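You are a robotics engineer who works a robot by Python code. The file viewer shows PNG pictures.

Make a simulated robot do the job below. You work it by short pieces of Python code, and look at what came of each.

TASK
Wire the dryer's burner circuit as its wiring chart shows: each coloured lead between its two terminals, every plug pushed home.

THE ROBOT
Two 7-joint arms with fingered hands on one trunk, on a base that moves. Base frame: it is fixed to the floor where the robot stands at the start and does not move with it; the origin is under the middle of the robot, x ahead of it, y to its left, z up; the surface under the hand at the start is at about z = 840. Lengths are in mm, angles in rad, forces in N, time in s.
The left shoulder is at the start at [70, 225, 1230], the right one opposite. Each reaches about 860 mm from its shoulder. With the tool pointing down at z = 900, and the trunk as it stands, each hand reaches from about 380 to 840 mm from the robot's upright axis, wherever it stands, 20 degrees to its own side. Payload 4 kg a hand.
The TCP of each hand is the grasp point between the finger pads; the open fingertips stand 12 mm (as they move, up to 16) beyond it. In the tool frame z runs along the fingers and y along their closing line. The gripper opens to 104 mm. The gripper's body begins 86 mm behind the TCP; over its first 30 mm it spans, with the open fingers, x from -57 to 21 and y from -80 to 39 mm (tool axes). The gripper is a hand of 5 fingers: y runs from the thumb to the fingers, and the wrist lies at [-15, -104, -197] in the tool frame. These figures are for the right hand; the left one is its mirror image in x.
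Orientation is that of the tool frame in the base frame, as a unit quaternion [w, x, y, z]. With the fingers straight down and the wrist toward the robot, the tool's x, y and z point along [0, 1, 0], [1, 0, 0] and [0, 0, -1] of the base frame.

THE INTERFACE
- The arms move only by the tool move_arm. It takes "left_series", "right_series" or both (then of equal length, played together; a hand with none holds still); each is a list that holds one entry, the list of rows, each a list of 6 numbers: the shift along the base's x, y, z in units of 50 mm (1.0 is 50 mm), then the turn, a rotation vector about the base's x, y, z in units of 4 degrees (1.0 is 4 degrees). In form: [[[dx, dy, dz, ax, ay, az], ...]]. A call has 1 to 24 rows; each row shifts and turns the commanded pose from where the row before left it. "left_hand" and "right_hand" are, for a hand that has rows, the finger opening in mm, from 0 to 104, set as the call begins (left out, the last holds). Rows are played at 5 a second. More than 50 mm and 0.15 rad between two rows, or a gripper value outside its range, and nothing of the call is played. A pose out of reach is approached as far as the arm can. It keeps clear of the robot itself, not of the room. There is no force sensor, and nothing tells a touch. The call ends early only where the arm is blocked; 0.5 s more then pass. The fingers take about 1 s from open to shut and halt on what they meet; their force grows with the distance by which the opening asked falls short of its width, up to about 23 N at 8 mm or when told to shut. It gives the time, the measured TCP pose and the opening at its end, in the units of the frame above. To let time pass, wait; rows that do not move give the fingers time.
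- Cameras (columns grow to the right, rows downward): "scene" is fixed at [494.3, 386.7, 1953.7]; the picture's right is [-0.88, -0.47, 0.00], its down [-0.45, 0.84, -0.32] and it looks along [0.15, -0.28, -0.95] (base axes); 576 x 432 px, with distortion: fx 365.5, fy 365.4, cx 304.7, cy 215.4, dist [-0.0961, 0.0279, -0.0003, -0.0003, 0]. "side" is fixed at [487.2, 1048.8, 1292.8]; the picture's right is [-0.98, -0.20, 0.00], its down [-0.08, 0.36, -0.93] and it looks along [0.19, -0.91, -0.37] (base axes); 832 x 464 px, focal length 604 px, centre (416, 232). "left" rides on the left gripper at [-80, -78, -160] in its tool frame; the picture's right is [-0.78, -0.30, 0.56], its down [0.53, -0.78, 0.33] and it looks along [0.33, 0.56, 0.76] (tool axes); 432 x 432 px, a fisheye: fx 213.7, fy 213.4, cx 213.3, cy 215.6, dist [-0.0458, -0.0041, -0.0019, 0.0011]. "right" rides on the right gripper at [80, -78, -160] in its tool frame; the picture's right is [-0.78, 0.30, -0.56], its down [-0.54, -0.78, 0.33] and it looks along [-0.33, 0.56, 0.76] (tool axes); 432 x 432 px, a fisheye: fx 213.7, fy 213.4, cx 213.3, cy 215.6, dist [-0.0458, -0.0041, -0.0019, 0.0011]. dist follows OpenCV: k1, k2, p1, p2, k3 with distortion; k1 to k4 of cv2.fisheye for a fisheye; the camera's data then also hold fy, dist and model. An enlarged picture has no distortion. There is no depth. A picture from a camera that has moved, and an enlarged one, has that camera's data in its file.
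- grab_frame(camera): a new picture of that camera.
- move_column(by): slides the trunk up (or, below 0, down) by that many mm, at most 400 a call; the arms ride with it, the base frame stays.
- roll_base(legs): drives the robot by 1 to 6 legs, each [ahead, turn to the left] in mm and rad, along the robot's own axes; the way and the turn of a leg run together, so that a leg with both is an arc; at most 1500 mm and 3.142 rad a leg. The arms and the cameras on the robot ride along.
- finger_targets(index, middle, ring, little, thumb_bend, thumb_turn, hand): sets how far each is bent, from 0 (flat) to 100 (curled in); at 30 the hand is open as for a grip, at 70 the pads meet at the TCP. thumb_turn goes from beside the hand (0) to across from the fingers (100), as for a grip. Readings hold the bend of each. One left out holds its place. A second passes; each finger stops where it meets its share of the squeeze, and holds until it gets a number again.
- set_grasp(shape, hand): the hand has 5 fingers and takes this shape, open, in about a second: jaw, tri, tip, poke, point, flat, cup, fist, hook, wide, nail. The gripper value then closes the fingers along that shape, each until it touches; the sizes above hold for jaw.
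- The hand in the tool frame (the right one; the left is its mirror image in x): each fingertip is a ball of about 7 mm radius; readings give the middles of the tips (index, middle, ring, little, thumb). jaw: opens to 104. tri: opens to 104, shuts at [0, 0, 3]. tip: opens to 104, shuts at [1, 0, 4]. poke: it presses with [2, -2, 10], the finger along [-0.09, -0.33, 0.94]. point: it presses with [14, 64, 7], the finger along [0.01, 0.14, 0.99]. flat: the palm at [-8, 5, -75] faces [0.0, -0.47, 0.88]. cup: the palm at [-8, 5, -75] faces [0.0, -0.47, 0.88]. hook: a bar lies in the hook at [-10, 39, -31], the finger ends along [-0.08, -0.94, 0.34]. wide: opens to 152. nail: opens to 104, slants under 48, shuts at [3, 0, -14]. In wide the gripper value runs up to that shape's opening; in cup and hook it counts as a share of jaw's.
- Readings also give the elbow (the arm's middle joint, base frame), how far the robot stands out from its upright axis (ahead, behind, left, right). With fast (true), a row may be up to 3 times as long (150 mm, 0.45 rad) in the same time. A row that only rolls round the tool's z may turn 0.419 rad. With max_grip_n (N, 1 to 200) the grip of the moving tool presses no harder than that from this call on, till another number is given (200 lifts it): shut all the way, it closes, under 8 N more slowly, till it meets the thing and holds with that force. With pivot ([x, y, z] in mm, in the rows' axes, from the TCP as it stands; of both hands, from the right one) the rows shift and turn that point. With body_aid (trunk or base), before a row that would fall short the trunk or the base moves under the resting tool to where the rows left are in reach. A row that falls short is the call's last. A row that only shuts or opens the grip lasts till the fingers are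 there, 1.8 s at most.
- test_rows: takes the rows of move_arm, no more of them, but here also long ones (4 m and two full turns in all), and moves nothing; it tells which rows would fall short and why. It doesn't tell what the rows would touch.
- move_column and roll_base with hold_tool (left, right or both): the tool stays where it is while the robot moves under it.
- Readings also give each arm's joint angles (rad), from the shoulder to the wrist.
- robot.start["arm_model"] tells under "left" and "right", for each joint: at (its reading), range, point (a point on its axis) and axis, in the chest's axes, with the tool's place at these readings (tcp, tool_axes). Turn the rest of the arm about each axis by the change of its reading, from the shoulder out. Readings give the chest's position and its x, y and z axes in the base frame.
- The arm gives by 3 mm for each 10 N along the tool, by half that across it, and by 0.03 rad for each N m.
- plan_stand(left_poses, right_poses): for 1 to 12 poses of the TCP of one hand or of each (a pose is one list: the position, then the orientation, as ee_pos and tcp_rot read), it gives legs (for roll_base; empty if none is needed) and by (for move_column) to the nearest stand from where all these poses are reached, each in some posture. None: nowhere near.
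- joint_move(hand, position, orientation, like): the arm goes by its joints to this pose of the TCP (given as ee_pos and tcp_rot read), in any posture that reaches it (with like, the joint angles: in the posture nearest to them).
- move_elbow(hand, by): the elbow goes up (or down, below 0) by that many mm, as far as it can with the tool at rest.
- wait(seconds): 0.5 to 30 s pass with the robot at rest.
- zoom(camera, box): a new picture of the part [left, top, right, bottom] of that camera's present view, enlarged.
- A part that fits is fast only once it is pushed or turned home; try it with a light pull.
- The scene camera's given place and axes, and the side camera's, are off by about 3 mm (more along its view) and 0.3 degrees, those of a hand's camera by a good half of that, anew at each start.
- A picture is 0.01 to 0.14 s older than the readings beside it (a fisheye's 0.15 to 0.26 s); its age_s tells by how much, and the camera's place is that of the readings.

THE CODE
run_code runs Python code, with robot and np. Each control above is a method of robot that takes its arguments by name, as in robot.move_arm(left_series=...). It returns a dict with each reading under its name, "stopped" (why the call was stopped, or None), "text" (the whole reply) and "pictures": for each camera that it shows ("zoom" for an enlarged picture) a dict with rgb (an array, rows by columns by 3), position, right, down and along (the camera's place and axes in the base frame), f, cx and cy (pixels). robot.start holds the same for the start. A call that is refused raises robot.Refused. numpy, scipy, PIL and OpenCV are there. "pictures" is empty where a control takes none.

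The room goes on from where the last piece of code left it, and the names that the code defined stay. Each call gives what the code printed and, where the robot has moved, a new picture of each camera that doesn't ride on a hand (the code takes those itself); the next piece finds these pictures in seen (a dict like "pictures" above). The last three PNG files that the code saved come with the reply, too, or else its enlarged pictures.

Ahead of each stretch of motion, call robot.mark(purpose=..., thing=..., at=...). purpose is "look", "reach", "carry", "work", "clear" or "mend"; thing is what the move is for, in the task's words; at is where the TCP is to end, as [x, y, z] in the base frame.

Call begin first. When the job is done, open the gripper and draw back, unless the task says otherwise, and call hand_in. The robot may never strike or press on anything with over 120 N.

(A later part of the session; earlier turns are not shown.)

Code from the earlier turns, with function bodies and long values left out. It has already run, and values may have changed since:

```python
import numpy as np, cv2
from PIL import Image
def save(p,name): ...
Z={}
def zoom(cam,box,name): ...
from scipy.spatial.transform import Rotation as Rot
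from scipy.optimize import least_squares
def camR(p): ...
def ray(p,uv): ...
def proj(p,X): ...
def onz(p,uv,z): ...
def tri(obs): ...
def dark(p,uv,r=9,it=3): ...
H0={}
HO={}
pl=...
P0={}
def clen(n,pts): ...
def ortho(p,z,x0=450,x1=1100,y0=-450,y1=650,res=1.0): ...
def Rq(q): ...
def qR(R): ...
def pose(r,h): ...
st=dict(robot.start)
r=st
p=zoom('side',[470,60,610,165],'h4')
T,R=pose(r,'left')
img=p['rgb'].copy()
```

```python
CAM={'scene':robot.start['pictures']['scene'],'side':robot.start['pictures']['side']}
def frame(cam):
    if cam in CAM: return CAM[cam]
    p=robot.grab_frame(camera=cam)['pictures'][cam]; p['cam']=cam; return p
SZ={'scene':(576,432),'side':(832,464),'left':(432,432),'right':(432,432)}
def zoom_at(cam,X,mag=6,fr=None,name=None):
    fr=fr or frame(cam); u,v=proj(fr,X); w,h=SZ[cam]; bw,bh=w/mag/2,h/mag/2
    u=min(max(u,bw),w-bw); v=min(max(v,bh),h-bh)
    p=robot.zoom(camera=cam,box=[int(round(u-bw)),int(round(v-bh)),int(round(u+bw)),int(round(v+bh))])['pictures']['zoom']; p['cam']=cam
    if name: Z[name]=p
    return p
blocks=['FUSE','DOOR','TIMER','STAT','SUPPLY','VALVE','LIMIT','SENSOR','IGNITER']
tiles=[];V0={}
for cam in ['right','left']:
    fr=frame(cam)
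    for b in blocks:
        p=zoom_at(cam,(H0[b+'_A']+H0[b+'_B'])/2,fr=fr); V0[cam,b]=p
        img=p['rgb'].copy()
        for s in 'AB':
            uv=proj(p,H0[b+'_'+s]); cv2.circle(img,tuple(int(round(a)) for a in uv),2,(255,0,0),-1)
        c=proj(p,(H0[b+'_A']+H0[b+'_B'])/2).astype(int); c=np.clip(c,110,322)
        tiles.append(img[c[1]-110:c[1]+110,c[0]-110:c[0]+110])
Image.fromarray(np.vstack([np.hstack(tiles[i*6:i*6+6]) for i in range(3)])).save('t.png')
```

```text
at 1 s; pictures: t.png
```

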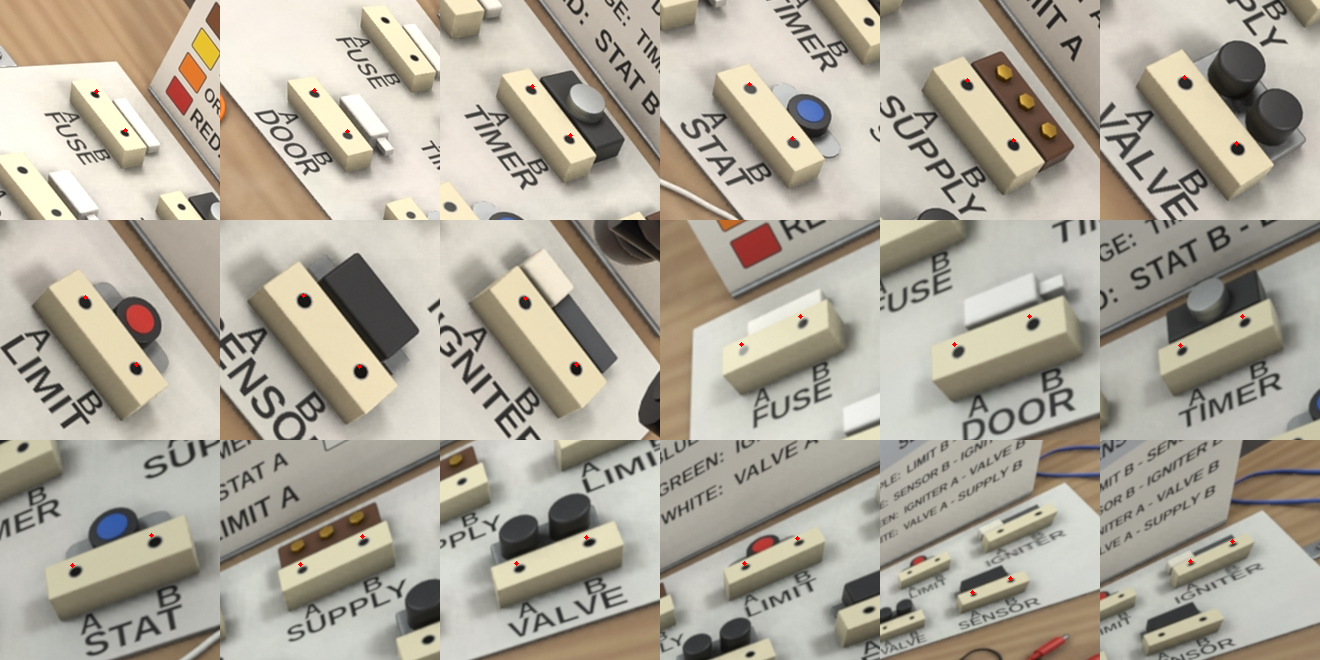

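```python
def blob(p,uv,rad):
    # dark blob nearest to uv within rad px
    g=cv2.GaussianBlur(p['rgb'].astype(np.float32).mean(2),(0,0),1.5)
    yy,xx=np.mgrid[0:g.shape[0],0:g.shape[1]]
    m=((xx-uv[0])**2+(yy-uv[1])**2)<=rad*rad
    gg=np.where(m,g,999); i=np.unravel_index(gg.argmin(),g.shape)
    return np.array([i[1],i[0]],float),g[i]
OBS=[]  # (cam, pic, key, uv, sigma_px, viewid)
for k in HO:
    OBS.append(('scene',HO[k][0][0],k,HO[k][0][1],0.5,0)); OBS.append(('side',HO[k][1][0],k,HO[k][1][1],0.6,0))
for (cam,b),p in V0.items():
    if cam=='left' and b in('LIMIT','SENSOR','IGNITER','FUSE'): continue
    for s in 'AB':
        k=b+'_'+s; uv0=proj(p,H0[k])+(np.array([0,3]) if cam=='right' else np.array([3,6]))
        uv,val=blob(p,uv0,6); sc_=p['f']/np.linalg.norm(H0[k]-p['position'])
        uv=dark(p,uv,r=max(6,4.2*sc_))
        OBS.append((cam,p,k,uv,0.7,0))
IDX={'FUSE':(0,1),'DOOR':(.5,0),'TIMER':(1,1),'STAT':(1.5,0),'SUPPLY':(2,1),'VALVE':(2.5,0),'LIMIT':(3,1),'SENSOR':(3.5,0),'IGNITER':(4,1)}
def holes(b):
    x,y,z,yaw,pitch,row=b; n=np.array([np.cos(yaw),np.sin(yaw),0]); t=np.array([-np.sin(yaw),np.cos(yaw),0])
    return {B+'_'+s:np.array([x,y,z])+n*row*(r-.5)+t*(-(i-2)*pitch+(20 if s=='A' else -20)) for B,(i,r) in IDX.items() for s in 'AB'}
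def corr(p,c):
    Rc=camR(p); q=dict(p); q['position']=np.array(p['position'])+Rc.T@c[:3]
    Rn=Rot.from_rotvec(c[3:6]).as_matrix().T@Rc; q['right'],q['down'],q['along']=Rn; return q
cams=['scene','side','right','left']
PRI={'scene':np.r_[3,3,5,[.005]*3],'side':np.r_[3,3,5,[.005]*3],'right':np.r_[1.7,1.7,2.5,[.003]*3],'left':np.r_[1.7,1.7,2.5,[.003]*3]}
PTS=[] # (cam,pic,X,uv,sigma,viewid): points known in the base frame
def BA(verbose=True):
    global H,CC,BP,VC
    views=sorted({(o[0],o[5]) for o in OBS if o[0] in('left','right')})
    def un(x): return x[:6],{c:x[6+6*i:12+6*i] for i,c in enumerate(cams)},{v:x[30+6*i:36+6*i] for i,v in enumerate(views)}
    def f(x):
        b,C,Vv=un(x); Hh=holes(b); r=[]; cache={}
        for cam,p,k,uv,s,vid in OBS:
            if id(p) not in cache: cache[id(p)]=corr(p,C[cam]+Vv.get((cam,vid),0))
            r+=list((proj(cache[id(p)],Hh[k])-uv)/s)
        for cam,p,X,uv,s,vid in PTS:
            r+=list((proj(corr(p,C[cam]),X)-uv)/s)
        for c in cams: r+=list(C[c]/PRI[c])
        for v in views: r+=list(Vv[v]/np.r_[.4,.4,.4,[.0012]*3])
        return np.array(r)
    x0=np.r_[780,37,867,-0.393,117.6,102,np.zeros(24+6*len(views))]
    s=least_squares(f,x0,loss='soft_l1',x_scale=np.r_[1,1,1,.002,.1,.1,np.tile([1,1,1,.002,.002,.002],4+len(views))])
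    BP,CC,VC=un(s.x); H=holes(BP)
    cov=np.linalg.inv(s.jac.T@s.jac)
    if verbose:
        print('board',BP.round(4).tolist(),'sd',np.sqrt(np.diag(cov))[:3],'rms',np.sqrt((s.fun**2).mean()))
        for c in cams: print(c,CC[c][:3],np.degrees(CC[c][3:]))
    return s
s=BA()
def C(p,cam=None): return corr(p,CC[cam or p['cam']])
c,sx=C(Z['cp1'],'scene'),C(Z['sp1'],'side')
for n,a,b in [('br2 tip',(411,150),(734,132)),('br2 front',(393,145),(689,132)),('br2 back',(346,131),(569,131)),('br2 relief',(331,125),(528,131)),('br1 tip',(438,70),(748,25)),('pu1 tip',(292,249),(507,308)),('pu2 tip',(225,301),(361,415))]:
    print(n,*tri([(c,a),(sx,b)]))
# arm model
AM=robot.start['arm_model']
def fk(h,q,pts=False):
    m=AM[h]; R=np.eye(3); t=np.zeros(3); P=[]
    for i in range(7):
        a=np.array(m['axis'][i]); a=a/np.linalg.norm(a); p=np.array(m['point'][i]); P.append(R@p+t)
        Ri=Rot.from_rotvec(a*(q[i]-m['at'][i])).as_matrix(); t=R@(p-Ri@p)+t; R=R@Ri
    T=R@np.array(m['tcp'])+t; Rt=R@np.array(m['tool_axes']).T
    return (T,Rt,P) if pts else (T,Rt)
print(fk('right',st['right_joint angles']))
```

```text
board [778.9705, 35.8523, 864.9491, -0.3905, 117.9124, 101.969] sd [1.79 1.58 1.89] rms 0.21789028626444806
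scene [-0.66  0.48  1.06] [ 0.05  0.16 -0.29]
side [ 0.13  2.82 -2.64] [0.06 0.07 0.04]
right [-0.07  0.46 -1.07] [-0.    0.07 -0.01]
left [ 0.02 -1.24 -0.57] [ 0.05  0.08 -0.05]
br2 tip [685.62 424.35 844.52] [0.07 0.07]
br2 front [694.99 426.59 844.71] [0.02 0.02]
br2 back [719.92 432.09 845.13] [0.26 0.26]
br2 relief [728.57 433.27 844.68] [0.49 0.49]
br1 tip [694.16 383.79 844.87] [0.01 0.01]
pu1 tip [712.66 493.41 845.45] [0.35 0.35]
pu2 tip [728.85 530.04 845.25] [0.28 0.28]
(array([511.34, -83.18, -57.37]), array([[-0.,  1.,  0.],
       [ 1.,  0., -0.],
       [-0.,  0., -1.]]))
at 1 s; pictures: none, as the robot has not moved
```

```python
YAW=-0.3905
def dirv(a): a=np.radians(a)+YAW; return np.array([np.cos(a),np.sin(a),0.])
def tf(X): X=np.array(X,float); return np.array([X@dirv(0),X@dirv(90),X[2]])
def bf(n,t,z): return dirv(0)*n+dirv(90)*t+np.array([0,0,z])
def tang(d): return (np.degrees(np.arctan2(d[1],d[0])-YAW)+180)%360-180
DOWN=np.array([0,0,-1.])
def toolR(p,y,g):
    p=p/np.linalg.norm(p); y=y-p*(y@p); y/=np.linalg.norm(y)
    pt=np.array([np.sin(np.radians(g)),0,np.cos(np.radians(g))]); yt=np.array([0,1.,0])
    return np.c_[p,y,np.cross(p,y)]@np.c_[pt,yt,np.cross(pt,yt)].T
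def pickR(pa,g): return toolR(dirv(pa),dirv(pa-90*np.sign(g)),g)
def insR(ya,g): return toolR(DOWN,dirv(ya),g)
zp=845.0
for k,(n,a,b) in pl.items():
    p=C(Z[n],'scene'); A=onz(p,a,zp);B=onz(p,b,zp);d=(A-B)/np.linalg.norm(A-B)
    P0[k]=((A+B)/2,d); print(k,tf((A+B)/2),round(tang(d)))
for k in H: print(k,tf(H[k]),end='; ')
# analytic-ish IK by numeric solve with swivel sampling
def fkj(h,q):
    m=AM[h]; R=np.eye(3); t=np.zeros(3); P=[];A=[]
    for i in range(7):
        a=AX[h][i]; p=PT[h][i]; P.append(R@p+t); A.append(R@a)
        th=q[i]-m['at'][i]; K=KX[h][i]; Ri=np.eye(3)+np.sin(th)*K+(1-np.cos(th))*K@K; t=R@(p-Ri@p)+t; R=R@Ri
    T=R@np.array(m['tcp'])+t; Rt=R@TA[h]; P=np.array(P);A=np.array(A)
    J=np.vstack([np.cross(A,T-P).T/300,A.T]); return T,Rt,P,J
AX={h:[np.array(a)/np.linalg.norm(a) for a in AM[h]['axis']] for h in AM}; PT={h:[np.array(a,float) for a in AM[h]['point']] for h in AM}
KX={h:[np.array([[0,-a[2],a[1]],[a[2],0,-a[0]],[-a[1],a[0],0]]) for a in AX[h]] for h in AM}
TA={h:Rot.from_matrix(np.array(AM[h]['tool_axes']).T).as_matrix() for h in AM}
LIM=np.array(AM['right']['range'])
def ik(h,T,R,q0,it=60,center=0.03):
    q=np.array(q0,float); mid=LIM.mean(1); hw=(LIM[:,1]-LIM[:,0])/2
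    for i in range(it):
        Tc,Rc,P,J=fkj(h,q); e=np.r_[(T-Tc)/300,Rot.from_matrix(R@Rc.T).as_rotvec()]
        n=np.linalg.norm(e)
        if n>0.5: e*=0.5/n
        Jp=J.T@np.linalg.inv(J@J.T+1e-3*np.eye(6)); u=(q-mid)/hw
        g=-center*10*u**5/hw if i<it-8 else 0*u
        q=np.clip(q+Jp@e+(np.eye(7)-Jp@J)@g,LIM[:,0],LIM[:,1])
    Tc,Rc,P,J=fkj(h,q); err=np.linalg.norm(T-Tc)+300*np.linalg.norm(Rot.from_matrix(R@Rc.T).as_rotvec())
    return q,err,np.minimum(q-LIM[:,0],LIM[:,1]-q).min(),P
def tochest(stand,T,R):
    n,t,hd,z=stand; Rc=Rot.from_rotvec([0,0,np.radians(hd)+YAW]).as_matrix(); return Rc.T@(T-bf(n,t,z)),Rc.T@R,Rc
seeds=[st['right_joint angles'],[0.8,0.8,0.3,1.8,-0.9,1.5,-0.7],[0.8,0.8,0.3,1.8,0.9,-1.5,0.7],[0.5,0.5,0,1.5,0,0.5,0],[0.5,0.5,0,1.5,0,-0.5,0]]
def best(stand,T,R,h='right'):
    Tc,Rc,Rb=tochest(stand,T,R); out=[]
    for s0 in seeds:
        q,e,mg,P=ik(h,Tc,Rc,s0)
        out.append((e<1,mg,q,tf(Rb@P[3]+bf(stand[0],stand[1],stand[3])),e))
    return out
jobs=[('yellow1 A',P0['yellow1'][0],pickR(tang(P0['yellow1'][1]),-45)),('DOOR_B A0',H['DOOR_B']+[0,0,15],insR(0,-45)),('TIMER_A A-45',H['TIMER_A']+[0,0,15],insR(-45,-45)),
('brown B',P0['brown1'][0],pickR(tang(P0['brown1'][1]),52)),('FUSE_A B90',H['FUSE_A']+[0,0,15],insR(90,52)),('orange B',P0['orange1'][0],pickR(tang(P0['orange1'][1]),52)),('white B',P0['white1'][0],pickR(tang(P0['white1'][1]),52)),('black B',P0['black1'][0],pickR(tang(P0['black1'][1]),52)),('SUPPLY B90',H['SUPPLY_A']+[0,0,15],insR(90,52)),('purple B',P0['purple1'][0],pickR(tang(P0['purple1'][1]),52))]
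print()
for stand in [(130,450,35,1230),(130,600,10,1230)]:
    print(stand)
    for n,T,R in jobs:
        o=best(stand,T,R); o=sorted(o,key=lambda a:(-a[0],-a[1]))
        for a in o[:1]: print('  ',n,a[0],round(a[1],2),a[2],a[3].round(),round(a[4],1))
```

```text
purple1 [492.85 727.95 845.  ] -180
purple2 [494.27 767.38 845.  ] 179
brown1 [514.2  631.21 845.  ] -147
brown2 [490.39 665.51 845.  ] -146
yellow1 [695.41 676.41 845.  ] 16
yellow2 [683.76 715.49 845.  ] 18
orange1 [455.69 523.29 845.  ] -174
orange2 [451.93 565.12 845.  ] -175
white1 [531.4  468.44 845.  ] 123
white2 [496.07 445.83 845.  ] 124
black1 [490.65 309.97 845.  ] 126
black2 [457.1 285.2 845. ] 128
red1 [544.67 126.43 845.  ] -63
red2 [507.46 107.4  845.  ] -62
green1 [554.5   29.59 845.  ] 116
green2 [516.4   12.41 845.  ] 116
blue1 [778.03 -67.21 845.  ] -148
blue2 [759.05 -30.68 845.  ] -151
FUSE_A [757.65 585.5  864.95]; FUSE_B [757.66 545.5  864.95]; DOOR_A [655.69 526.54 864.95]; DOOR_B [655.69 486.54 864.95]; TIMER_A [757.66 467.58 864.95]; TIMER_B [757.66 427.58 864.95]; STAT_A [655.69 408.62 864.95]; STAT_B [655.7  368.62 864.95]; SUPPLY_A [757.67 349.67 864.95]; SUPPLY_B [757.67 309.67 864.95]; VALVE_A [655.7  290.71 864.95]; VALVE_B [655.7  250.71 864.95]; LIMIT_A [757.67 231.76 864.95]; LIMIT_B [757.67 191.76 864.95]; SENSOR_A [655.7  172.8  864.95]; SENSOR_B [655.71 132.8  864.95]; IGNITER_A [757.68 113.85 864.95]; IGNITER_B [757.68  73.85 864.95]; 
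(130, 450, 35, 1230)
Traceback (most recent call last):
  File "code15", line 57, in <module>
    o=best(stand,T,R); o=sorted(o,key=lambda a:(-a[0],-a[1]))
                         ~~~~~~^^^^^^^^^^^^^^^^^^^^^^^^^^^^^^
  File "code15", line 57, in <lambda>
    o=best(stand,T,R); o=sorted(o,key=lambda a:(-a[0],-a[1]))
                                                ^^^^^
TypeError: The numpy boolean negative, the `-` operator, is not supported, use the `~` operator or the logical_not function instead.
at 1 s; pictures: none, as the robot has not moved
```

```python
def report(stand,jobs,k=1):
    print(stand)
    for n,T,R in jobs:
        o=best(stand,T,R); o=sorted(o,key=lambda a:(not a[0],-a[1]))
        for a in o[:k]: print('  ',n,a[0],round(a[1],2),a[2],a[3].round(),round(a[4],1))
for stand in [(130,450,35,1230),(130,600,10,1230),(170,520,25,1330)]: report(stand,jobs)
zoom('side',[60,200,660,464],'tb')
```

```text
(130, 450, 35, 1230)
   yellow1 A True 0.75 [ 0.34  0.5  -0.62  1.77  0.43 -0.79 -0.82] [495. 250. 957.] 0.0
   DOOR_B A0 True 0.31 [-0.35  0.28  0.24  2.21  0.53 -0.94  0.83] [298. 177. 926.] 0.0
   TIMER_A A-45 True 0.46 [-0.07  0.15  0.05  2.05 -0.42 -1.19  1.69] [341. 264. 903.] 0.0
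   brown B True 0.66 [ 0.99  0.53 -1.37  1.28  2.04 -1.34 -0.78] [ 606.  327. 1072.] 0.0
   FUSE_A B90 True 0.62 [ 0.22  0.61 -0.46  1.9   0.15 -0.83 -0.56] [484. 202. 965.] 0.0
   orange B True 0.56 [ 0.11  0.78 -0.49  1.95  1.56 -1.28 -0.34] [481. 147. 991.] 0.0
   white B True 0.26 [-0.66  0.94 -0.01  2.25 -2.27  0.5  -2.44] [ 385.   28. 1064.] 0.0
   black B True 0.35 [-0.76  0.13  0.83  2.17  1.46 -1.38 -0.4 ] [174. 137. 984.] 0.0
   SUPPLY B90 True 0.48 [-0.33  0.38  0.52  2.03 -2.17  0.9   1.51] [325. 150. 939.] 0.0
   purple B True 0.88 [ 0.79  0.48 -1.13  1.45  1.66 -0.96 -0.17] [ 574.  320. 1023.] 0.0
(130, 600, 10, 1230)
   yellow1 A True 0.84 [ 0.84  0.6  -1.32  1.68  0.77 -0.49 -0.8 ] [ 478.  259. 1045.] 0.0
   DOOR_B A0 True 0.54 [ 0.01  0.86 -0.33  1.97 -2.24  0.64 -2.23] [ 302.  151. 1011.] 0.0
   TIMER_A A-45 True 0.63 [ 0.11  0.27 -0.17  1.89 -0.13 -1.06  1.52] [306. 317. 915.] 0.0
   brown B True 0.58 [ 1.2   0.3  -1.74  1.18 -0.92  1.43  2.11] [ 545.  366. 1111.] 0.0
   FUSE_A B90 True 0.76 [ 0.42  0.53 -0.65  1.75  0.57 -0.71 -1.02] [396. 261. 970.] 0.0
   orange B True 0.65 [ 0.58  0.82 -1.02  1.77  1.82 -1.36 -0.63] [ 415.  188. 1038.] 0.0
   white B True 0.51 [-0.24  0.61  0.05  2.    1.33 -1.16 -0.07] [226. 195. 964.] 0.0
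   black B True 0.64 [-0.5   0.7   0.47  1.82  1.68 -1.37 -0.49] [ 174.  156. 1006.] 0.0
   SUPPLY B90 True 0.83 [ 0.06  0.81 -0.09  1.69 -1.73  0.73  1.31] [ 312.  162. 1003.] 0.0
   purple B True 0.74 [ 0.9   0.34 -1.33  1.41  1.81 -1.11 -0.4 ] [ 501.  344. 1036.] 0.0
(170, 520, 25, 1330)
   yellow1 A True 0.91 [ 0.43  0.57 -1.06  1.6   0.24 -0.44 -0.53] [ 513.  252. 1072.] 0.0
   DOOR_B A0 True 0.56 [-0.42  0.27  0.13  1.96  0.76 -0.66  0.47] [ 266.  216. 1032.] 0.0
   TIMER_A A-45 True 0.57 [-0.2   0.16 -0.06  1.85 -0.48 -0.86  1.82] [ 310.  278. 1007.] 0.0
   brown B True 0.77 [ 1.03  0.37 -1.8   1.14 -0.9   1.15  2.08] [ 613.  368. 1164.] 0.0
   FUSE_A B90 True 0.78 [ 0.06  0.44 -0.46  1.73  0.15 -0.54 -0.82] [ 417.  239. 1030.] 0.0
   orange B True 0.77 [ 0.16  0.77 -0.81  1.74  1.59 -1.13 -0.65] [ 468.  169. 1088.] 0.0
   white B True 0.56 [-0.56  0.29  0.18  1.96  1.17 -0.96 -0.3 ] [ 232.  193. 1053.] 0.0
   black B True 0.58 [ 0.3   1.5  -1.72  1.82 -2.28 -0.56 -2.39] [ 476.   52. 1289.] 0.0
   SUPPLY B90 True 0.74 [-0.35  0.41  0.33  1.77 -1.9   0.7   1.09] [ 308.  185. 1042.] 0.0
   purple B True 0.77 [ 0.67  0.37 -1.28  1.32  1.69 -0.88 -0.43] [ 553.  338. 1088.] 0.0
at 1 s; pictures: tb.png
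```

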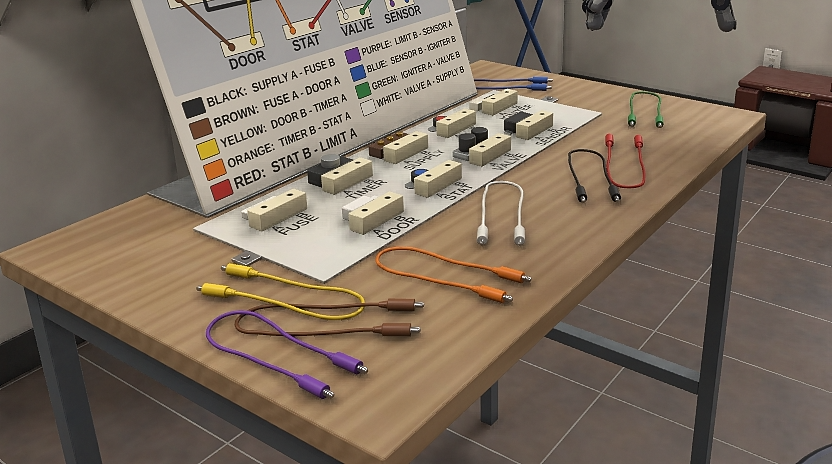

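```python
def T2(a,ua,b,ub): X,r_=tri([(C(Z[a],'scene'),ua),(C(Z[b],'side'),ub)]); return tf(X).round(1),r_.round(1)
print('knob',T2('cb1',(257,78),'sb1',(362,128)))
print('coil',T2('cb2',(160,363),'sb2',(398,261)),T2('cb2',(199,335),'sb2',(448,235)))
print('stat',T2('cb1',(439,153),'sb1',(664,178)),'limit',T2('cb2',(151,188),'sb2',(294,190)))
print('supply nut',T2('cb2',(27,273),'sb2',(129,252)))
ql0=np.array(st['left_joint angles']); qlp=np.array([-0.1,0.25,0.0,0.7,0.9,-0.3,0.0])
for a in np.linspace(0,1,6):
    T,R,P,J=fkj('left',ql0+(qlp-ql0)*a); print(tf(T+[0,0,1340]).round(),(T+[0,0,1340]).round(),(P[3]+[0,0,1340]).round(),(P[5]+[0,0,1340]).round())
print(R)
report((150,550,20,1340),jobs+[('VALVE_B B90',H['VALVE_B']+[0,0,15],insR(90,52)),('red A',P0['red1'][0],pickR(tang(P0['red1'][1]),-45))])
```

```text
knob (array([786.1, 446.8, 872.8]), array([0.4, 0.4]))
coil (array([683.9, 286.5, 873. ]), array([0.2, 0.2])) (array([683.3, 256.9, 873.4]), array([0.4, 0.4]))
stat (array([684.2, 388.5, 855.6]), array([0.1, 0.1])) limit (array([787.1, 211.7, 855.6]), array([0.2, 0.2]))
supply nut (array([786.8, 309.6, 861.6]), array([0.2, 0.2]))
[ 351.  436. 1223.] [ 490.  270. 1223.] [ 258.  454. 1193.] [ 385.  284. 1420.]
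[ 418.  448. 1139.] [ 557.  255. 1139.] [ 241.  428. 1143.] [ 466.  324. 1331.]
[ 450.  469. 1016.] [ 595.  263. 1016.] [ 211.  400. 1098.] [ 503.  361. 1195.]
[423. 484. 859.] [576. 286. 859.] [ 168.  370. 1060.] [ 477.  386. 1033.]
[321. 471. 690.] [476. 313. 690.] [ 116.  339. 1033.] [379. 390. 877.]
[140. 415. 552.] [288. 330. 552.] [  58.  307. 1020.] [217. 369. 761.]
[[-0.63  0.77 -0.1 ]
 [ 0.73  0.54 -0.42]
 [-0.27 -0.34 -0.9 ]]
(150, 550, 20, 1340)
   yellow1 A True 1.0 [ 0.75  0.6  -1.51  1.5   0.01 -0.3  -0.02] [ 534.  270. 1134.] 0.0
   DOOR_B A0 True 0.68 [-0.3   0.31  0.1   1.83  0.87 -0.7   0.34] [ 257.  241. 1035.] 0.0
   TIMER_A A-45 True 0.57 [-0.11  0.17 -0.06  1.74 -0.4  -0.78  1.73] [ 295.  306. 1014.] 0.0
   brown B True 0.69 [ 1.    0.29 -1.75  0.99 -0.95  1.28  1.99] [ 571.  383. 1162.] 0.0
   FUSE_A B90 True 0.9 [ 0.31  0.62 -0.83  1.61  0.06 -0.43 -0.45] [ 446.  227. 1080.] 0.0
   orange B True 0.81 [ 0.26  0.74 -0.88  1.62  1.65 -1.2  -0.75] [ 439.  191. 1098.] 0.0
   white B True 0.67 [-0.44  0.35  0.15  1.84  1.23 -1.01 -0.35] [ 224.  215. 1052.] 0.0
   black B True 0.56 [-0.59  0.36  0.56  1.69  1.51 -1.33 -0.76] [ 190.  191. 1077.] 0.0
   SUPPLY B90 True 0.9 [-0.22  0.51  0.19  1.61 -1.78  0.68  1.01] [ 308.  193. 1057.] 0.0
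   purple B True 0.72 [ 0.71  0.32 -1.31  1.21  1.77 -0.94 -0.57] [ 522.  354. 1102.] 0.0
   VALVE_B B90 True 0.65 [-0.5   0.34  0.61  1.72 -1.59  0.96  0.69] [ 208.  204. 1062.] 0.0
   red A True 0.42 [-0.73  0.03  0.63  1.93  0.34 -0.37 -0.92] [ 105.  270. 1084.] 0.0
at 1 s; pictures: none, as the robot has not moved
```

```python
def upd(r,show=True):
    global st
    st=r
    if show:
        print('t',r['time_s'],'stop',r['stopped'],'TCP',tf(r['right_ee_pos']).round(1),'gap',r['right_finger_gap'],'q',np.array(r['right_joint angles']),'elb',tf(r['right_elbow']).round(),'chest z',r['chest position'][2])
    return r
tg=bf(150,550,0)
robot.mark(purpose='reach',thing='yellow lead',at=list(P0['yellow1'][0]))
r=upd(robot.move_column(by=110))
b=np.array(st['robot x, y, heading']); d=tg[:2]-b[:2]; hd=np.arctan2(d[1],d[0])
r=upd(robot.roll_base(legs=[[0,float(hd-b[2])]])); print(r['robot x, y, heading'],r['chest position'],r['chest axes'])
def chest(r=None):
    r=r or st; return np.array(r['chest position'],float),Rot.from_matrix(np.array(r['chest axes'],float).T).as_matrix()
qlp=np.array([-0.15,0.22,0.0,0.5,0.9,-0.25,0.3]); T,R,P,J=fkj('left',qlp); c0,Rc=chest()
print(T,c0+Rc@T)
r=upd(robot.joint_move(hand='left',position=list(c0+Rc@T),orientation=qR(Rc@R),like=list(qlp))); print(r['left_joint angles'],r['left_ee_pos'])
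```

```text
t 2.8 stop None TCP [ 506.6  118.3 1281.7] gap 104.0 q [ 1.61  0.55 -1.16  1.97 -2.02  1.82 -1.88] elb [ 479. -216. 1359.] chest z 1339.3
t 5.7 stop None TCP [ 215.1  474.  1281.3] gap 104.0 q [ 1.61  0.55 -1.16  1.98 -2.02  1.82 -1.88] elb [ 462.  253. 1361.] chest z 1339.4
[0.4, 1.2, 0.918] [-0.4, 0.2, 1339.4] [[0.6069, 0.7948, -0.0002], [-0.7948, 0.6069, 0.0005], [0.0006, -0.0001, 1.0]]
[ 168.77  323.03 -830.12] [-155.18  330.48  509.4 ]
t 9.2 stop None TCP [ 214.6  474.  1281.3] gap 104.0 q [ 1.61  0.55 -1.16  1.97 -2.02  1.82 -1.88] elb [ 462.  253. 1361.] chest z 1338.9
[-0.161, 0.215, 0.03, 0.518, 0.866, -0.264, 0.305] [-154.2, 330.2, 509.9]
at 9 s; pictures: scene, side
```

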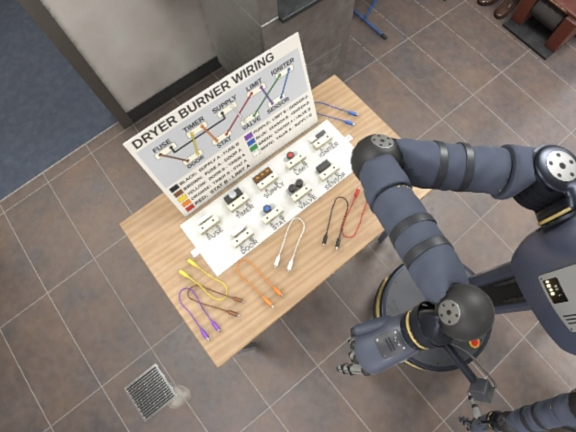

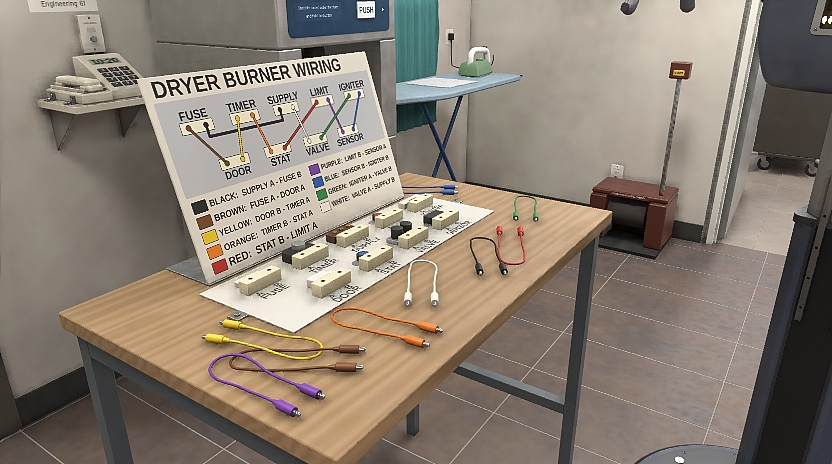

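```python
b=np.array(st['robot x, y, heading']); d=tg[:2]-b[:2]
r=upd(robot.roll_base(legs=[[float(np.linalg.norm(d)),0],[0,float(np.radians(20)+YAW-b[2])]])); print(r['robot x, y, heading'],tf(r['chest position']),r['chest axes'])
# plan the way of the right hand to above the yellow plug
def ikw(T,R,q0=None,h='right'):
    c0,Rc=chest(); q,e,mg,P=ik(h,Rc.T@(T-c0),Rc.T@R,st[h+'_joint angles'] if q0 is None else q0); return q,e,mg,tf(c0+Rc@P[3])
Ry=pickR(tang(P0['yellow1'][1]),-45); Ty=P0['yellow1'][0]+[0,0,110]
qy,e,mg,el=ikw(Ty,Ry,[0.6,0.6,-1.1,1.6,0.3,-0.5,-0.4]); print(qy,e,mg,el)
q0=np.array(st['right_joint angles']); c0,Rc=chest()
for a in np.linspace(0,1,9):
    T,R,P,J=fkj('right',q0+(qy-q0)*a); print(tf(c0+Rc@T).round(),tf(c0+Rc@P[3]).round(),tf(c0+Rc@P[5]).round())
```

```text
t 14.8 stop None TCP [ 651.6  641.9 1281.7] gap 104.0 q [ 1.61  0.55 -1.16  1.98 -2.02  1.82 -1.88] elb [ 613.  310. 1356.] chest z 1338.4
[343.7, 453.2, -0.038] [ 142.7   547.32 1338.4 ] [[0.9992, -0.041, -0.0001], [0.041, 0.9992, 0.0002], [0.0001, -0.0002, 1.0]]
[ 0.71  0.67 -1.19  1.79  0.51 -0.58 -0.56] 2.377012571819239e-13 0.7244764264457852 [ 520.42  241.73 1138.17]
[ 652.  643. 1281.] [ 612.  311. 1359.] [ 559.  593. 1479.]
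[ 577.  695. 1239.] [ 611.  306. 1326.] [ 583.  594. 1439.]
[ 510.  735. 1248.] [ 607.  300. 1294.] [ 602.  594. 1395.]
[ 489.  765. 1290.] [ 600.  293. 1263.] [ 616.  591. 1349.]
[ 528.  786. 1324.] [ 590.  285. 1233.] [ 625.  586. 1301.]
[ 610.  793. 1310.] [ 576.  275. 1206.] [ 628.  578. 1252.]
[ 693.  779. 1230.] [ 560.  265. 1181.] [ 625.  568. 1202.]
[ 730.  740. 1098.] [ 541.  254. 1158.] [ 616.  555. 1153.]
[695. 676. 955.] [ 520.  242. 1138.] [ 601.  540. 1105.]
at 15 s; pictures: scene, side
```

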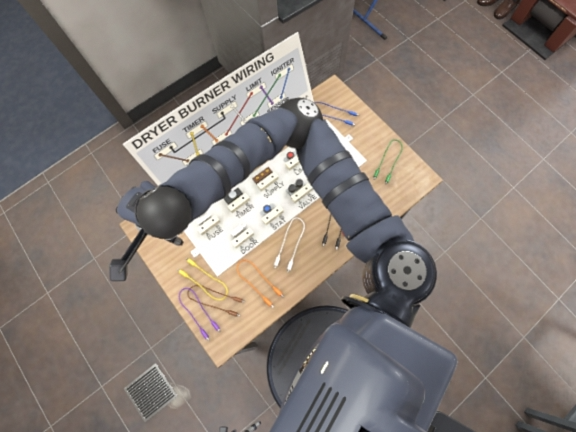

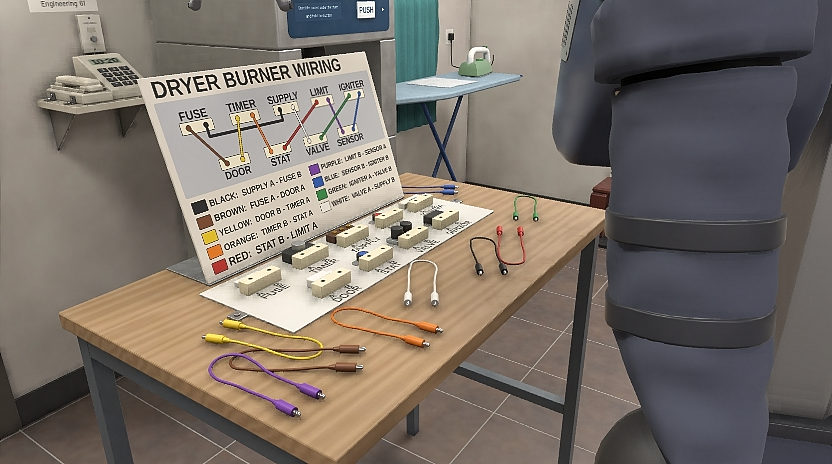

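```python
Ty=P0['yellow1'][0]+[0,0,90]
robot.mark(purpose='reach',thing='yellow lead, first plug',at=list(P0['yellow1'][0]))
r=upd(robot.joint_move(hand='right',position=list(Ty),orientation=qR(Ry),like=list(qy)))
cmd=[Ty.copy(),Ry.copy()]
T,R=pose(st,'right'); print(T-Ty,np.degrees(Rot.from_matrix(R@Ry.T).as_rotvec()))
fr=frame('right'); save(fr,'r.png')
p=zoom_at('right',P0['yellow1'][0],mag=3,fr=fr,name='w'); 
def draw(p,pts,col=(255,0,0),img=None,rad=2):
    img=p['rgb'].copy() if img is None else img
    for X in pts:
        uv=proj(C(p),X)
        if np.all(np.abs(uv)<5000): cv2.circle(img,(int(round(uv[0]*16)),int(round(uv[1]*16))),rad*16,col,-1,cv2.LINE_AA,4)
    return img
pts=[P0[k][0]+P0[k][1]*s for k in P0 for s in(-22.3,22.3)]+list(H.values())+[T+R@np.array(t) for t in st['right_fingertips']]
Image.fromarray(draw(p,pts)).save('w.png')
```

```text
Traceback (most recent call last):
  File "code20", line 4, in <module>
    r=upd(robot.joint_move(hand='right',position=list(Ty),orientation=qR(Ry),like=list(qy)))
          ~~~~~~~~~~~~~~~~^^^^^^^^^^^^^^^^^^^^^^^^^^^^^^^^^^^^^^^^^^^^^^^^^^^^^^^^^^^^^^^^^
Refused: it found no way there; nothing moved
at 15 s; pictures: scene, side
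```

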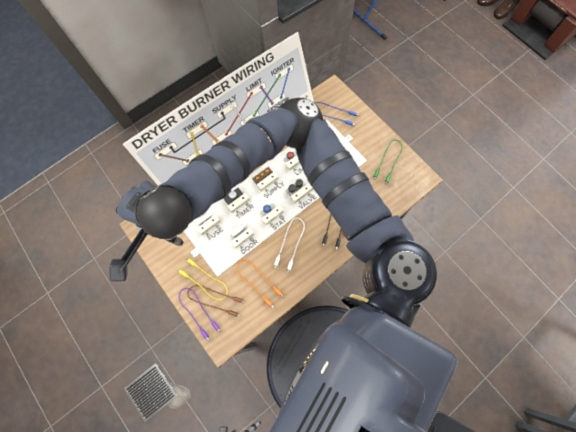

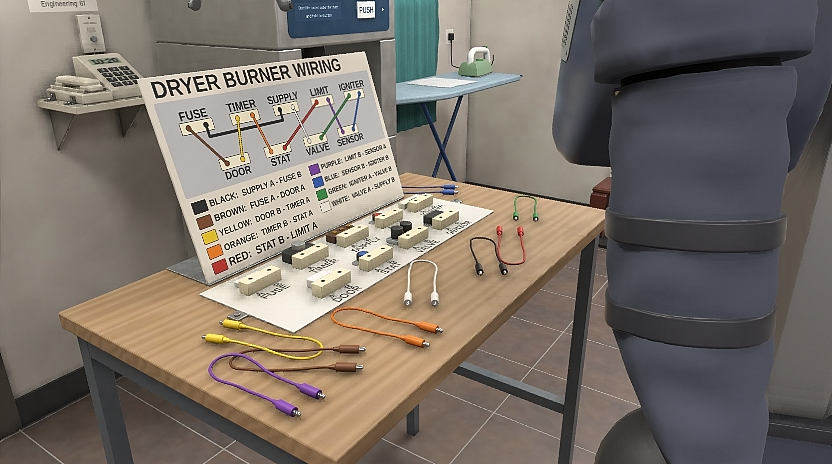

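```python
q0=np.array(st['right_joint angles']); c0,Rc=chest()
qy,e,mg,el=ikw(Ty,Ry,qy)
qm=q0+(qy-q0)*0.5; T,R,P,J=fkj('right',qm)
r=upd(robot.joint_move(hand='right',position=list(c0+Rc@T),orientation=qR(Rc@R),like=list(qm)))
r=upd(robot.joint_move(hand='right',position=list(Ty),orientation=qR(Ry),like=list(qy)))
cmd=[Ty.copy(),Ry.copy()]
T,R=pose(st,'right'); print(T-Ty,np.degrees(Rot.from_matrix(R@Ry.T).as_rotvec()))
fr=frame('right'); save(fr,'r.png')
p=zoom_at('right',P0['yellow1'][0],mag=3,fr=fr,name='w'); 
def draw(p,pts,col=(255,0,0),img=None,rad=2):
    img=p['rgb'].copy() if img is None else img
    for X in pts:
        uv=proj(C(p),X)
        if np.all(np.abs(uv)<5000): cv2.circle(img,(int(round(uv[0]*16)),int(round(uv[1]*16))),rad*16,col,-1,cv2.LINE_AA,4)
    return img
pts=[P0[k][0]+P0[k][1]*s for k in P0 for s in(-22.3,22.3)]+list(H.values())+[T+R@np.array(t) for t in st['right_fingertips']]
Image.fromarray(draw(p,pts)).save('w.png')
```

```text
t 17.9 stop None TCP [ 533.1  789.2 1316.5] gap 104.0 q [ 1.55  0.65 -1.69  1.86  0.04  0.49 -1.88] elb [ 605.  280. 1330.] chest z 1338.9
t 20.4 stop None TCP [695.7 675.7 934.6] gap 104.0 q [ 0.65  0.65 -1.17  1.74  0.49 -0.55 -0.59] elb [ 511.  246. 1127.] chest z 1338.5
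[-0.04 -0.78 -0.4 ] [ 0.07 -0.01 -0.16]
at 20 s; pictures: scene, side, r.png, w.png
```

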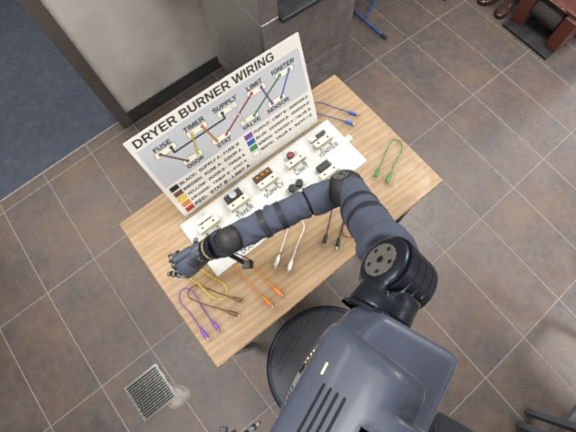

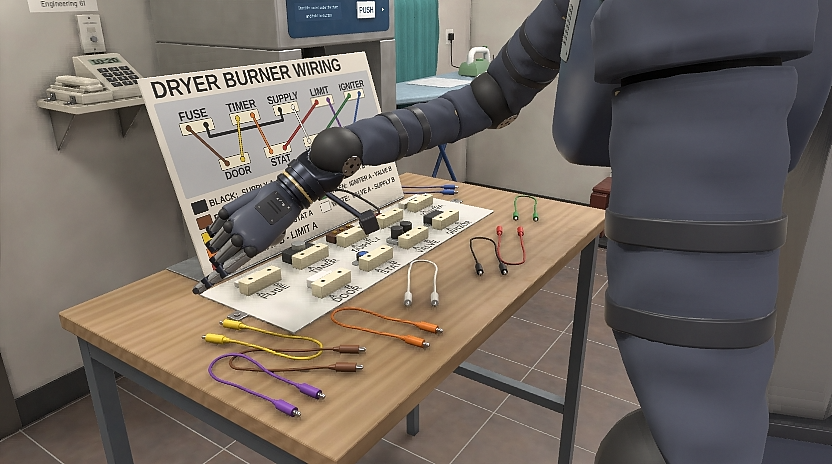

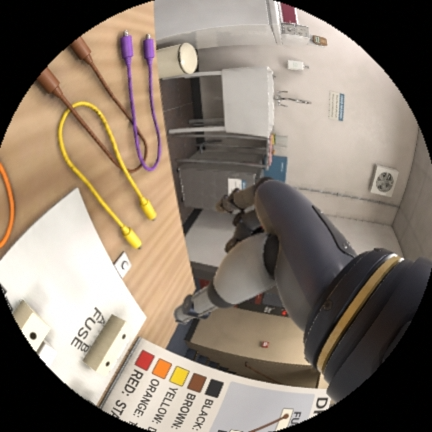

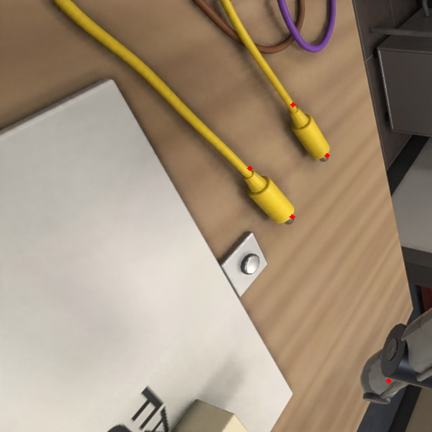

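```python
import time
from scipy.ndimage import map_coordinates
RB,LB,RP,LP=6.0,26.0,2.6,10.0
def unit(v): return v/np.linalg.norm(v)
def outline(F,d,o):
    # silhouette points, outward normals, kind (0 body, 1 pin) seen from o
    v=unit(o-F); w=unit(np.cross(d,v)); u=np.cross(w,d); P=[];N=[];K=[]; fr_=d@v>0
    for sg in(-1,1):
        for s in np.arange(2,LB-1,1.5): P.append(F-s*d+sg*RB*w);N.append(sg*w);K.append(0)
        for s in np.arange(1.5,LP-RP,1.2): P.append(F+s*d+sg*RP*w);N.append(sg*w);K.append(1)
    sn=np.sqrt(max(1e-6,1-(d@v)**2)); e=unit(d-v*(d@v))
    for a in np.radians([20,32,44,56,124,136,148,160]):
        for c,sg in((F,1),(F-LB*d,-1)):
            k=np.sign(u@e)*sg if abs(u@e)>1e-6 else 1
            P.append(c+RB*(np.cos(a)*w+np.sin(a)*u*k)); N.append(unit(np.cos(a)*w*abs(d@v)+np.sin(a)*e*sg)); K.append(0)
    for a in np.radians(np.arange(15,166,25)):
        n=np.cos(a)*w+np.sin(a)*e; P.append(F+(LP-RP)*d+RP*n);N.append(n);K.append(1)
    P,N,K=np.array(P),np.array(N),np.array(K); vis=np.ones(len(P),bool)
    for i in np.where(K==1)[0]:
        q=P[i]+np.outer(np.arange(0.5,45,0.5),v)-F; s=-(q@d); rr=np.linalg.norm(q+np.outer(s,d),axis=1)
        if np.any((s>0)&(s<LB)&(rr<RB+0.3)): vis[i]=False
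    return P,N,K,vis
def finger_caps(r=None):
    r=r or st; T,R=pose(r,'right'); ft=np.array(r['right_fingertips'],float); caps=[]
    for tip,b in((ft[0],np.array([4,36+ (ft[0][1]-13)*.3,-36])),(ft[4],np.array([3,-27+(ft[4][1]+13)*.5,-42]))):
        caps.append((T+R@tip,T+R@b,8.0))
    return caps
def occl(P,o,caps):
    m=np.zeros(len(P),bool)
    for a,b,rad in caps:
        for c in a+np.outer(np.linspace(0,1,14),b-a):
            v=o-P; v/=np.linalg.norm(v,axis=1)[:,None]; s=np.clip(((c-P)*v).sum(1),0,None)
            m|=np.linalg.norm(P+v*s[:,None]-c,axis=1)<rad
    return m
def edges(p,F,d,rng,caps):
    q=C(p); o=q['position']; P,N,K,vis=outline(F,d,o); vis&=~occl(P,o,caps)
    if 'lab' not in p: p['lab']=cv2.GaussianBlur(cv2.cvtColor(p['rgb'],cv2.COLOR_RGB2LAB).astype(np.float32),(0,0),0.9)*np.float32([0.6,1,1])
    uv=proj(q,P); n=proj(q,P+N*.1)-uv; n/=np.linalg.norm(n,axis=1)[:,None]
    sc_=q['f']/((F-o)@q['along']); out=[]; h,w=p['rgb'].shape[:2]
    ss=np.arange(-rng*sc_-2,rng*sc_+2.01,0.5)
    for i in np.where(vis)[0]:
        xy=uv[i]+np.outer(ss,n[i])
        if xy.min()<1 or xy[:,0].max()>w-2 or xy[:,1].max()>h-2: continue
        pr=np.array([map_coordinates(p['lab'][...,c],[xy[:,1],xy[:,0]],order=1) for c in range(3)]).T
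        g=np.linalg.norm(pr[4:]-pr[:-4],axis=1); s=ss[2:-2]; j=np.argmax(g*np.exp(-0.5*(s/(rng*sc_*1.2))**2))
        if g[j]<5 or j==0 or j==len(g)-1: continue
        out.append((i,uv[i]+n[i]*s[j],n[i],sc_,min(1,g[j]/20)*(0.6 if K[i] else 1)))
    return out
def fitplug(pics,F,d,caps=(),prior=None,rngs=(3,2,1.2,0.8),flat=None,sF=4,sd=0.15):
    F0,d0=F.copy(),d.copy(); e1=unit(np.cross(d0,[0.3,0.2,0.9] if abs(d0[2])<.7 else [1,0,0])); e2=np.cross(d0,e1)
    x=np.zeros(5); g=lambda x:(F0+x[:3],unit(d0+e1*x[3]+e2*x[4]))
    qs=[C(p) for p in pics]
    for rng in rngs:
        F,d=g(x); E=[edges(p,F,d,rng,caps) for p in pics]
        def f(x):
            F,d=g(x); r=[]
            for q,ed in zip(qs,E):
                if not ed: continue
                P=outline_fast(F,d,q['position']); uv=proj(q,P)
                r+=[((uv[i]-t)@n)/s*w/0.25 for i,t,n,s,w in ed]
            r+=list(x[:3]/sF)+list(x[3:]/sd)
            if flat is not None: r+=[(F[2]-flat)/0.05,d[2]/0.003]
            if prior is not None: r+=list(prior(F,d))
            return np.array(r)
        s=least_squares(f,x,loss='cauchy',x_scale=[1,1,1,.05,.05],diff_step=None,max_nfev=25); x=s.x
    F,d=g(x); return F,d,[len(e) for e in E],float(np.median(np.abs(s.fun))*0.25)
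def outline_fast(F,d,o):
    v=unit(o-F); w=unit(np.cross(d,v)); u=np.cross(w,d); P=[]; e=unit(d-v*(d@v))
    for sg in(-1,1):
        P.append(F-np.outer(np.arange(2,LB-1,1.5),d)+sg*RB*w); P.append(F+np.outer(np.arange(1.5,LP-RP,1.2),d)+sg*RP*w)
    k=np.sign(u@e) if abs(u@e)>1e-6 else 1
    P.append(np.array([c+RB*(np.cos(a)*w+np.sin(a)*u*k*sg) for a in np.radians([20,32,44,56,124,136,148,160]) for c,sg in((F,1),(F-LB*d,-1))]))
    a=np.radians(np.arange(15,166,25)); P.append(F+(LP-RP)*d+RP*(np.outer(np.cos(a),w)+np.outer(np.sin(a),e)))
    return np.vstack(P)
def tile(p,F,d,caps=(),extra=(),half=45,size=400,cen=None):
    q=C(p); cen=F-5*d if cen is None else cen; c=proj(q,cen); sc_=q['f']/((cen-q['position'])@q['along']); k=size/(2*half*sc_)
    M=np.array([[k,0,size/2-k*c[0]],[0,k,size/2-k*c[1]]]); img=cv2.warpAffine(p['rgb'],M,(size,size),flags=cv2.INTER_CUBIC)
    def dot(X,col,r_=1):
        uv=M@np.r_[proj(q,X),1]
        if np.abs(uv).max()<3000: cv2.circle(img,(int(uv[0]*16),int(uv[1]*16)),int(r_*16),col,-1,cv2.LINE_AA,4)
    if d is not None:
        P,N,K,vis=outline(F,d,q['position']); oc=occl(P,q['position'],caps)
        for X,v_,o_ in zip(P,vis,oc):
            if v_: dot(X,(0,255,255) if not o_ else (255,0,255),1.0)
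    for X in extra: dot(X,(255,0,0),1.8)
    return img
def show(tiles,name='t.png',n=3):
    while len(tiles)%n and len(tiles)>n: tiles.append(np.zeros_like(tiles[0]))
    Image.fromarray(np.vstack([np.hstack(tiles[i:i+n]) for i in range(0,len(tiles),n)])).save(name)
Z['cp2']['cam']='scene'; Z['s1']['cam']='side'
hw=zoom_at('right',P0['yellow1'][0],mag=6,fr=fr)
tl=[]
for k in['yellow1','yellow2']:
    F,d=P0[k][0]+12.3*P0[k][1],P0[k][1]
    pics=[Z['cp2'],Z['s1']]; F,d,n,e=fitplug(pics,F,d); print(k,tf(F),tang(d),d[2],n,e)
    tl+=[tile(p,F,d,half=30) for p in pics+[hw if k=='yellow1' else Z['w']]]
show(tl)
```

```text
yellow1 [708.28 679.61 844.19] 15.112048517350559 -0.033075199372413745 [62, 61] 0.083713709937344
yellow2 [696.41 719.41 844.32] 17.38305245543225 -0.05832789552270758 [62, 61] 0.07478256995091678
at 20 s; pictures: t.png
```

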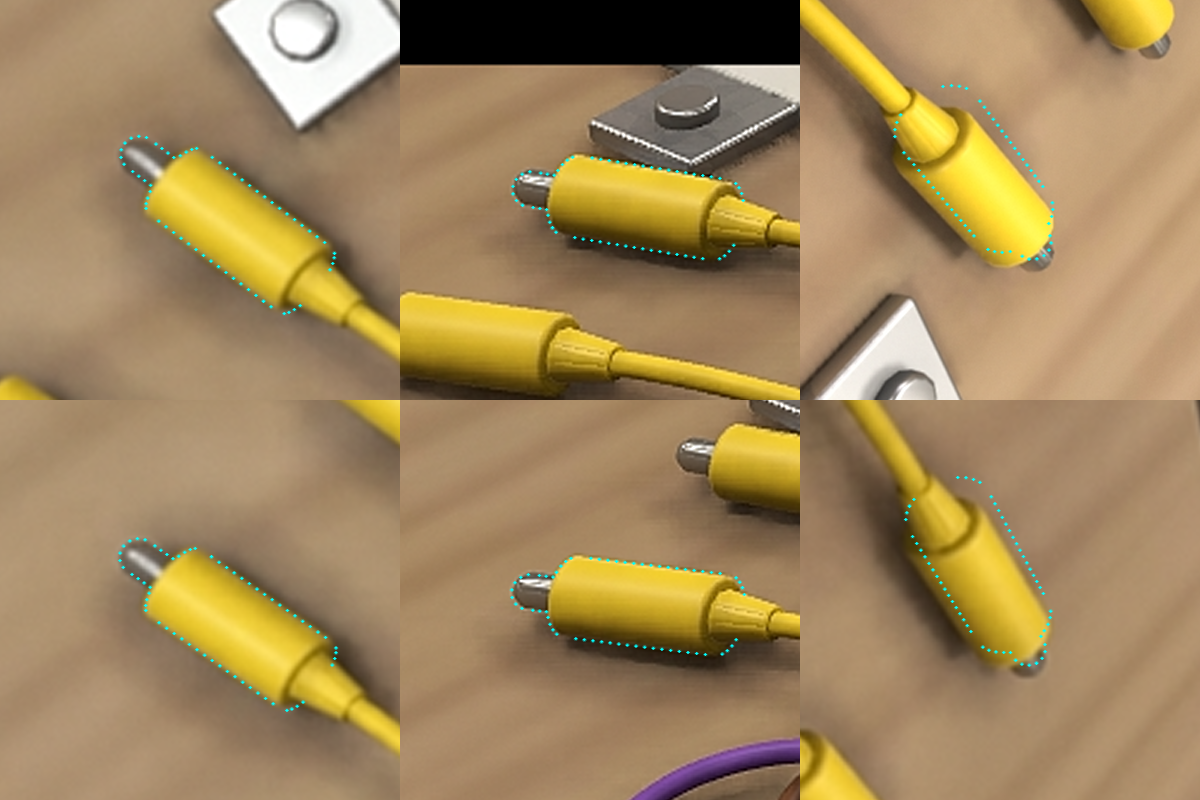

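```python
T,R=pose(st,'right'); tips=[T+R@np.array(t) for t in st['right_fingertips']]
tl=[];VV={}
for k in['FUSE_A','FUSE_B','DOOR_A']:
    p=zoom_at('right',H[k],fr=fr); VV[k]=p; tl.append(tile(p,None,None,cen=H[k],extra=[H[k]],half=25)); print(k,p['f'],p['cx'],p['cy'],proj(C(p),H[k]))
for cam,i in[('side',0),('scene',0),('right',0),('right',4),('side',4),('scene',4)]:
    p=zoom_at(cam,tips[i],fr=fr if cam=='right' else None); VV[cam,i]=p
    q=C(p); v=unit(q['position']-tips[i]); a=unit(np.cross(v,[0,0,1.])); b_=np.cross(v,a)
    tl.append(tile(p,None,None,cen=tips[i],extra=[tips[i]+7*(a*np.cos(t)+b_*np.sin(t)) for t in np.linspace(0,6.28,17)],half=20))
show(tl)
```

```text
FUSE_A 575.6 566.6 -248.9 [265.65 152.61]
FUSE_B 245.9 527.1 -95.5 [352.13 146.99]
DOOR_A 264.0 566.0 -134.4 [156.04 132.28]
at 20 s; pictures: t.png
```

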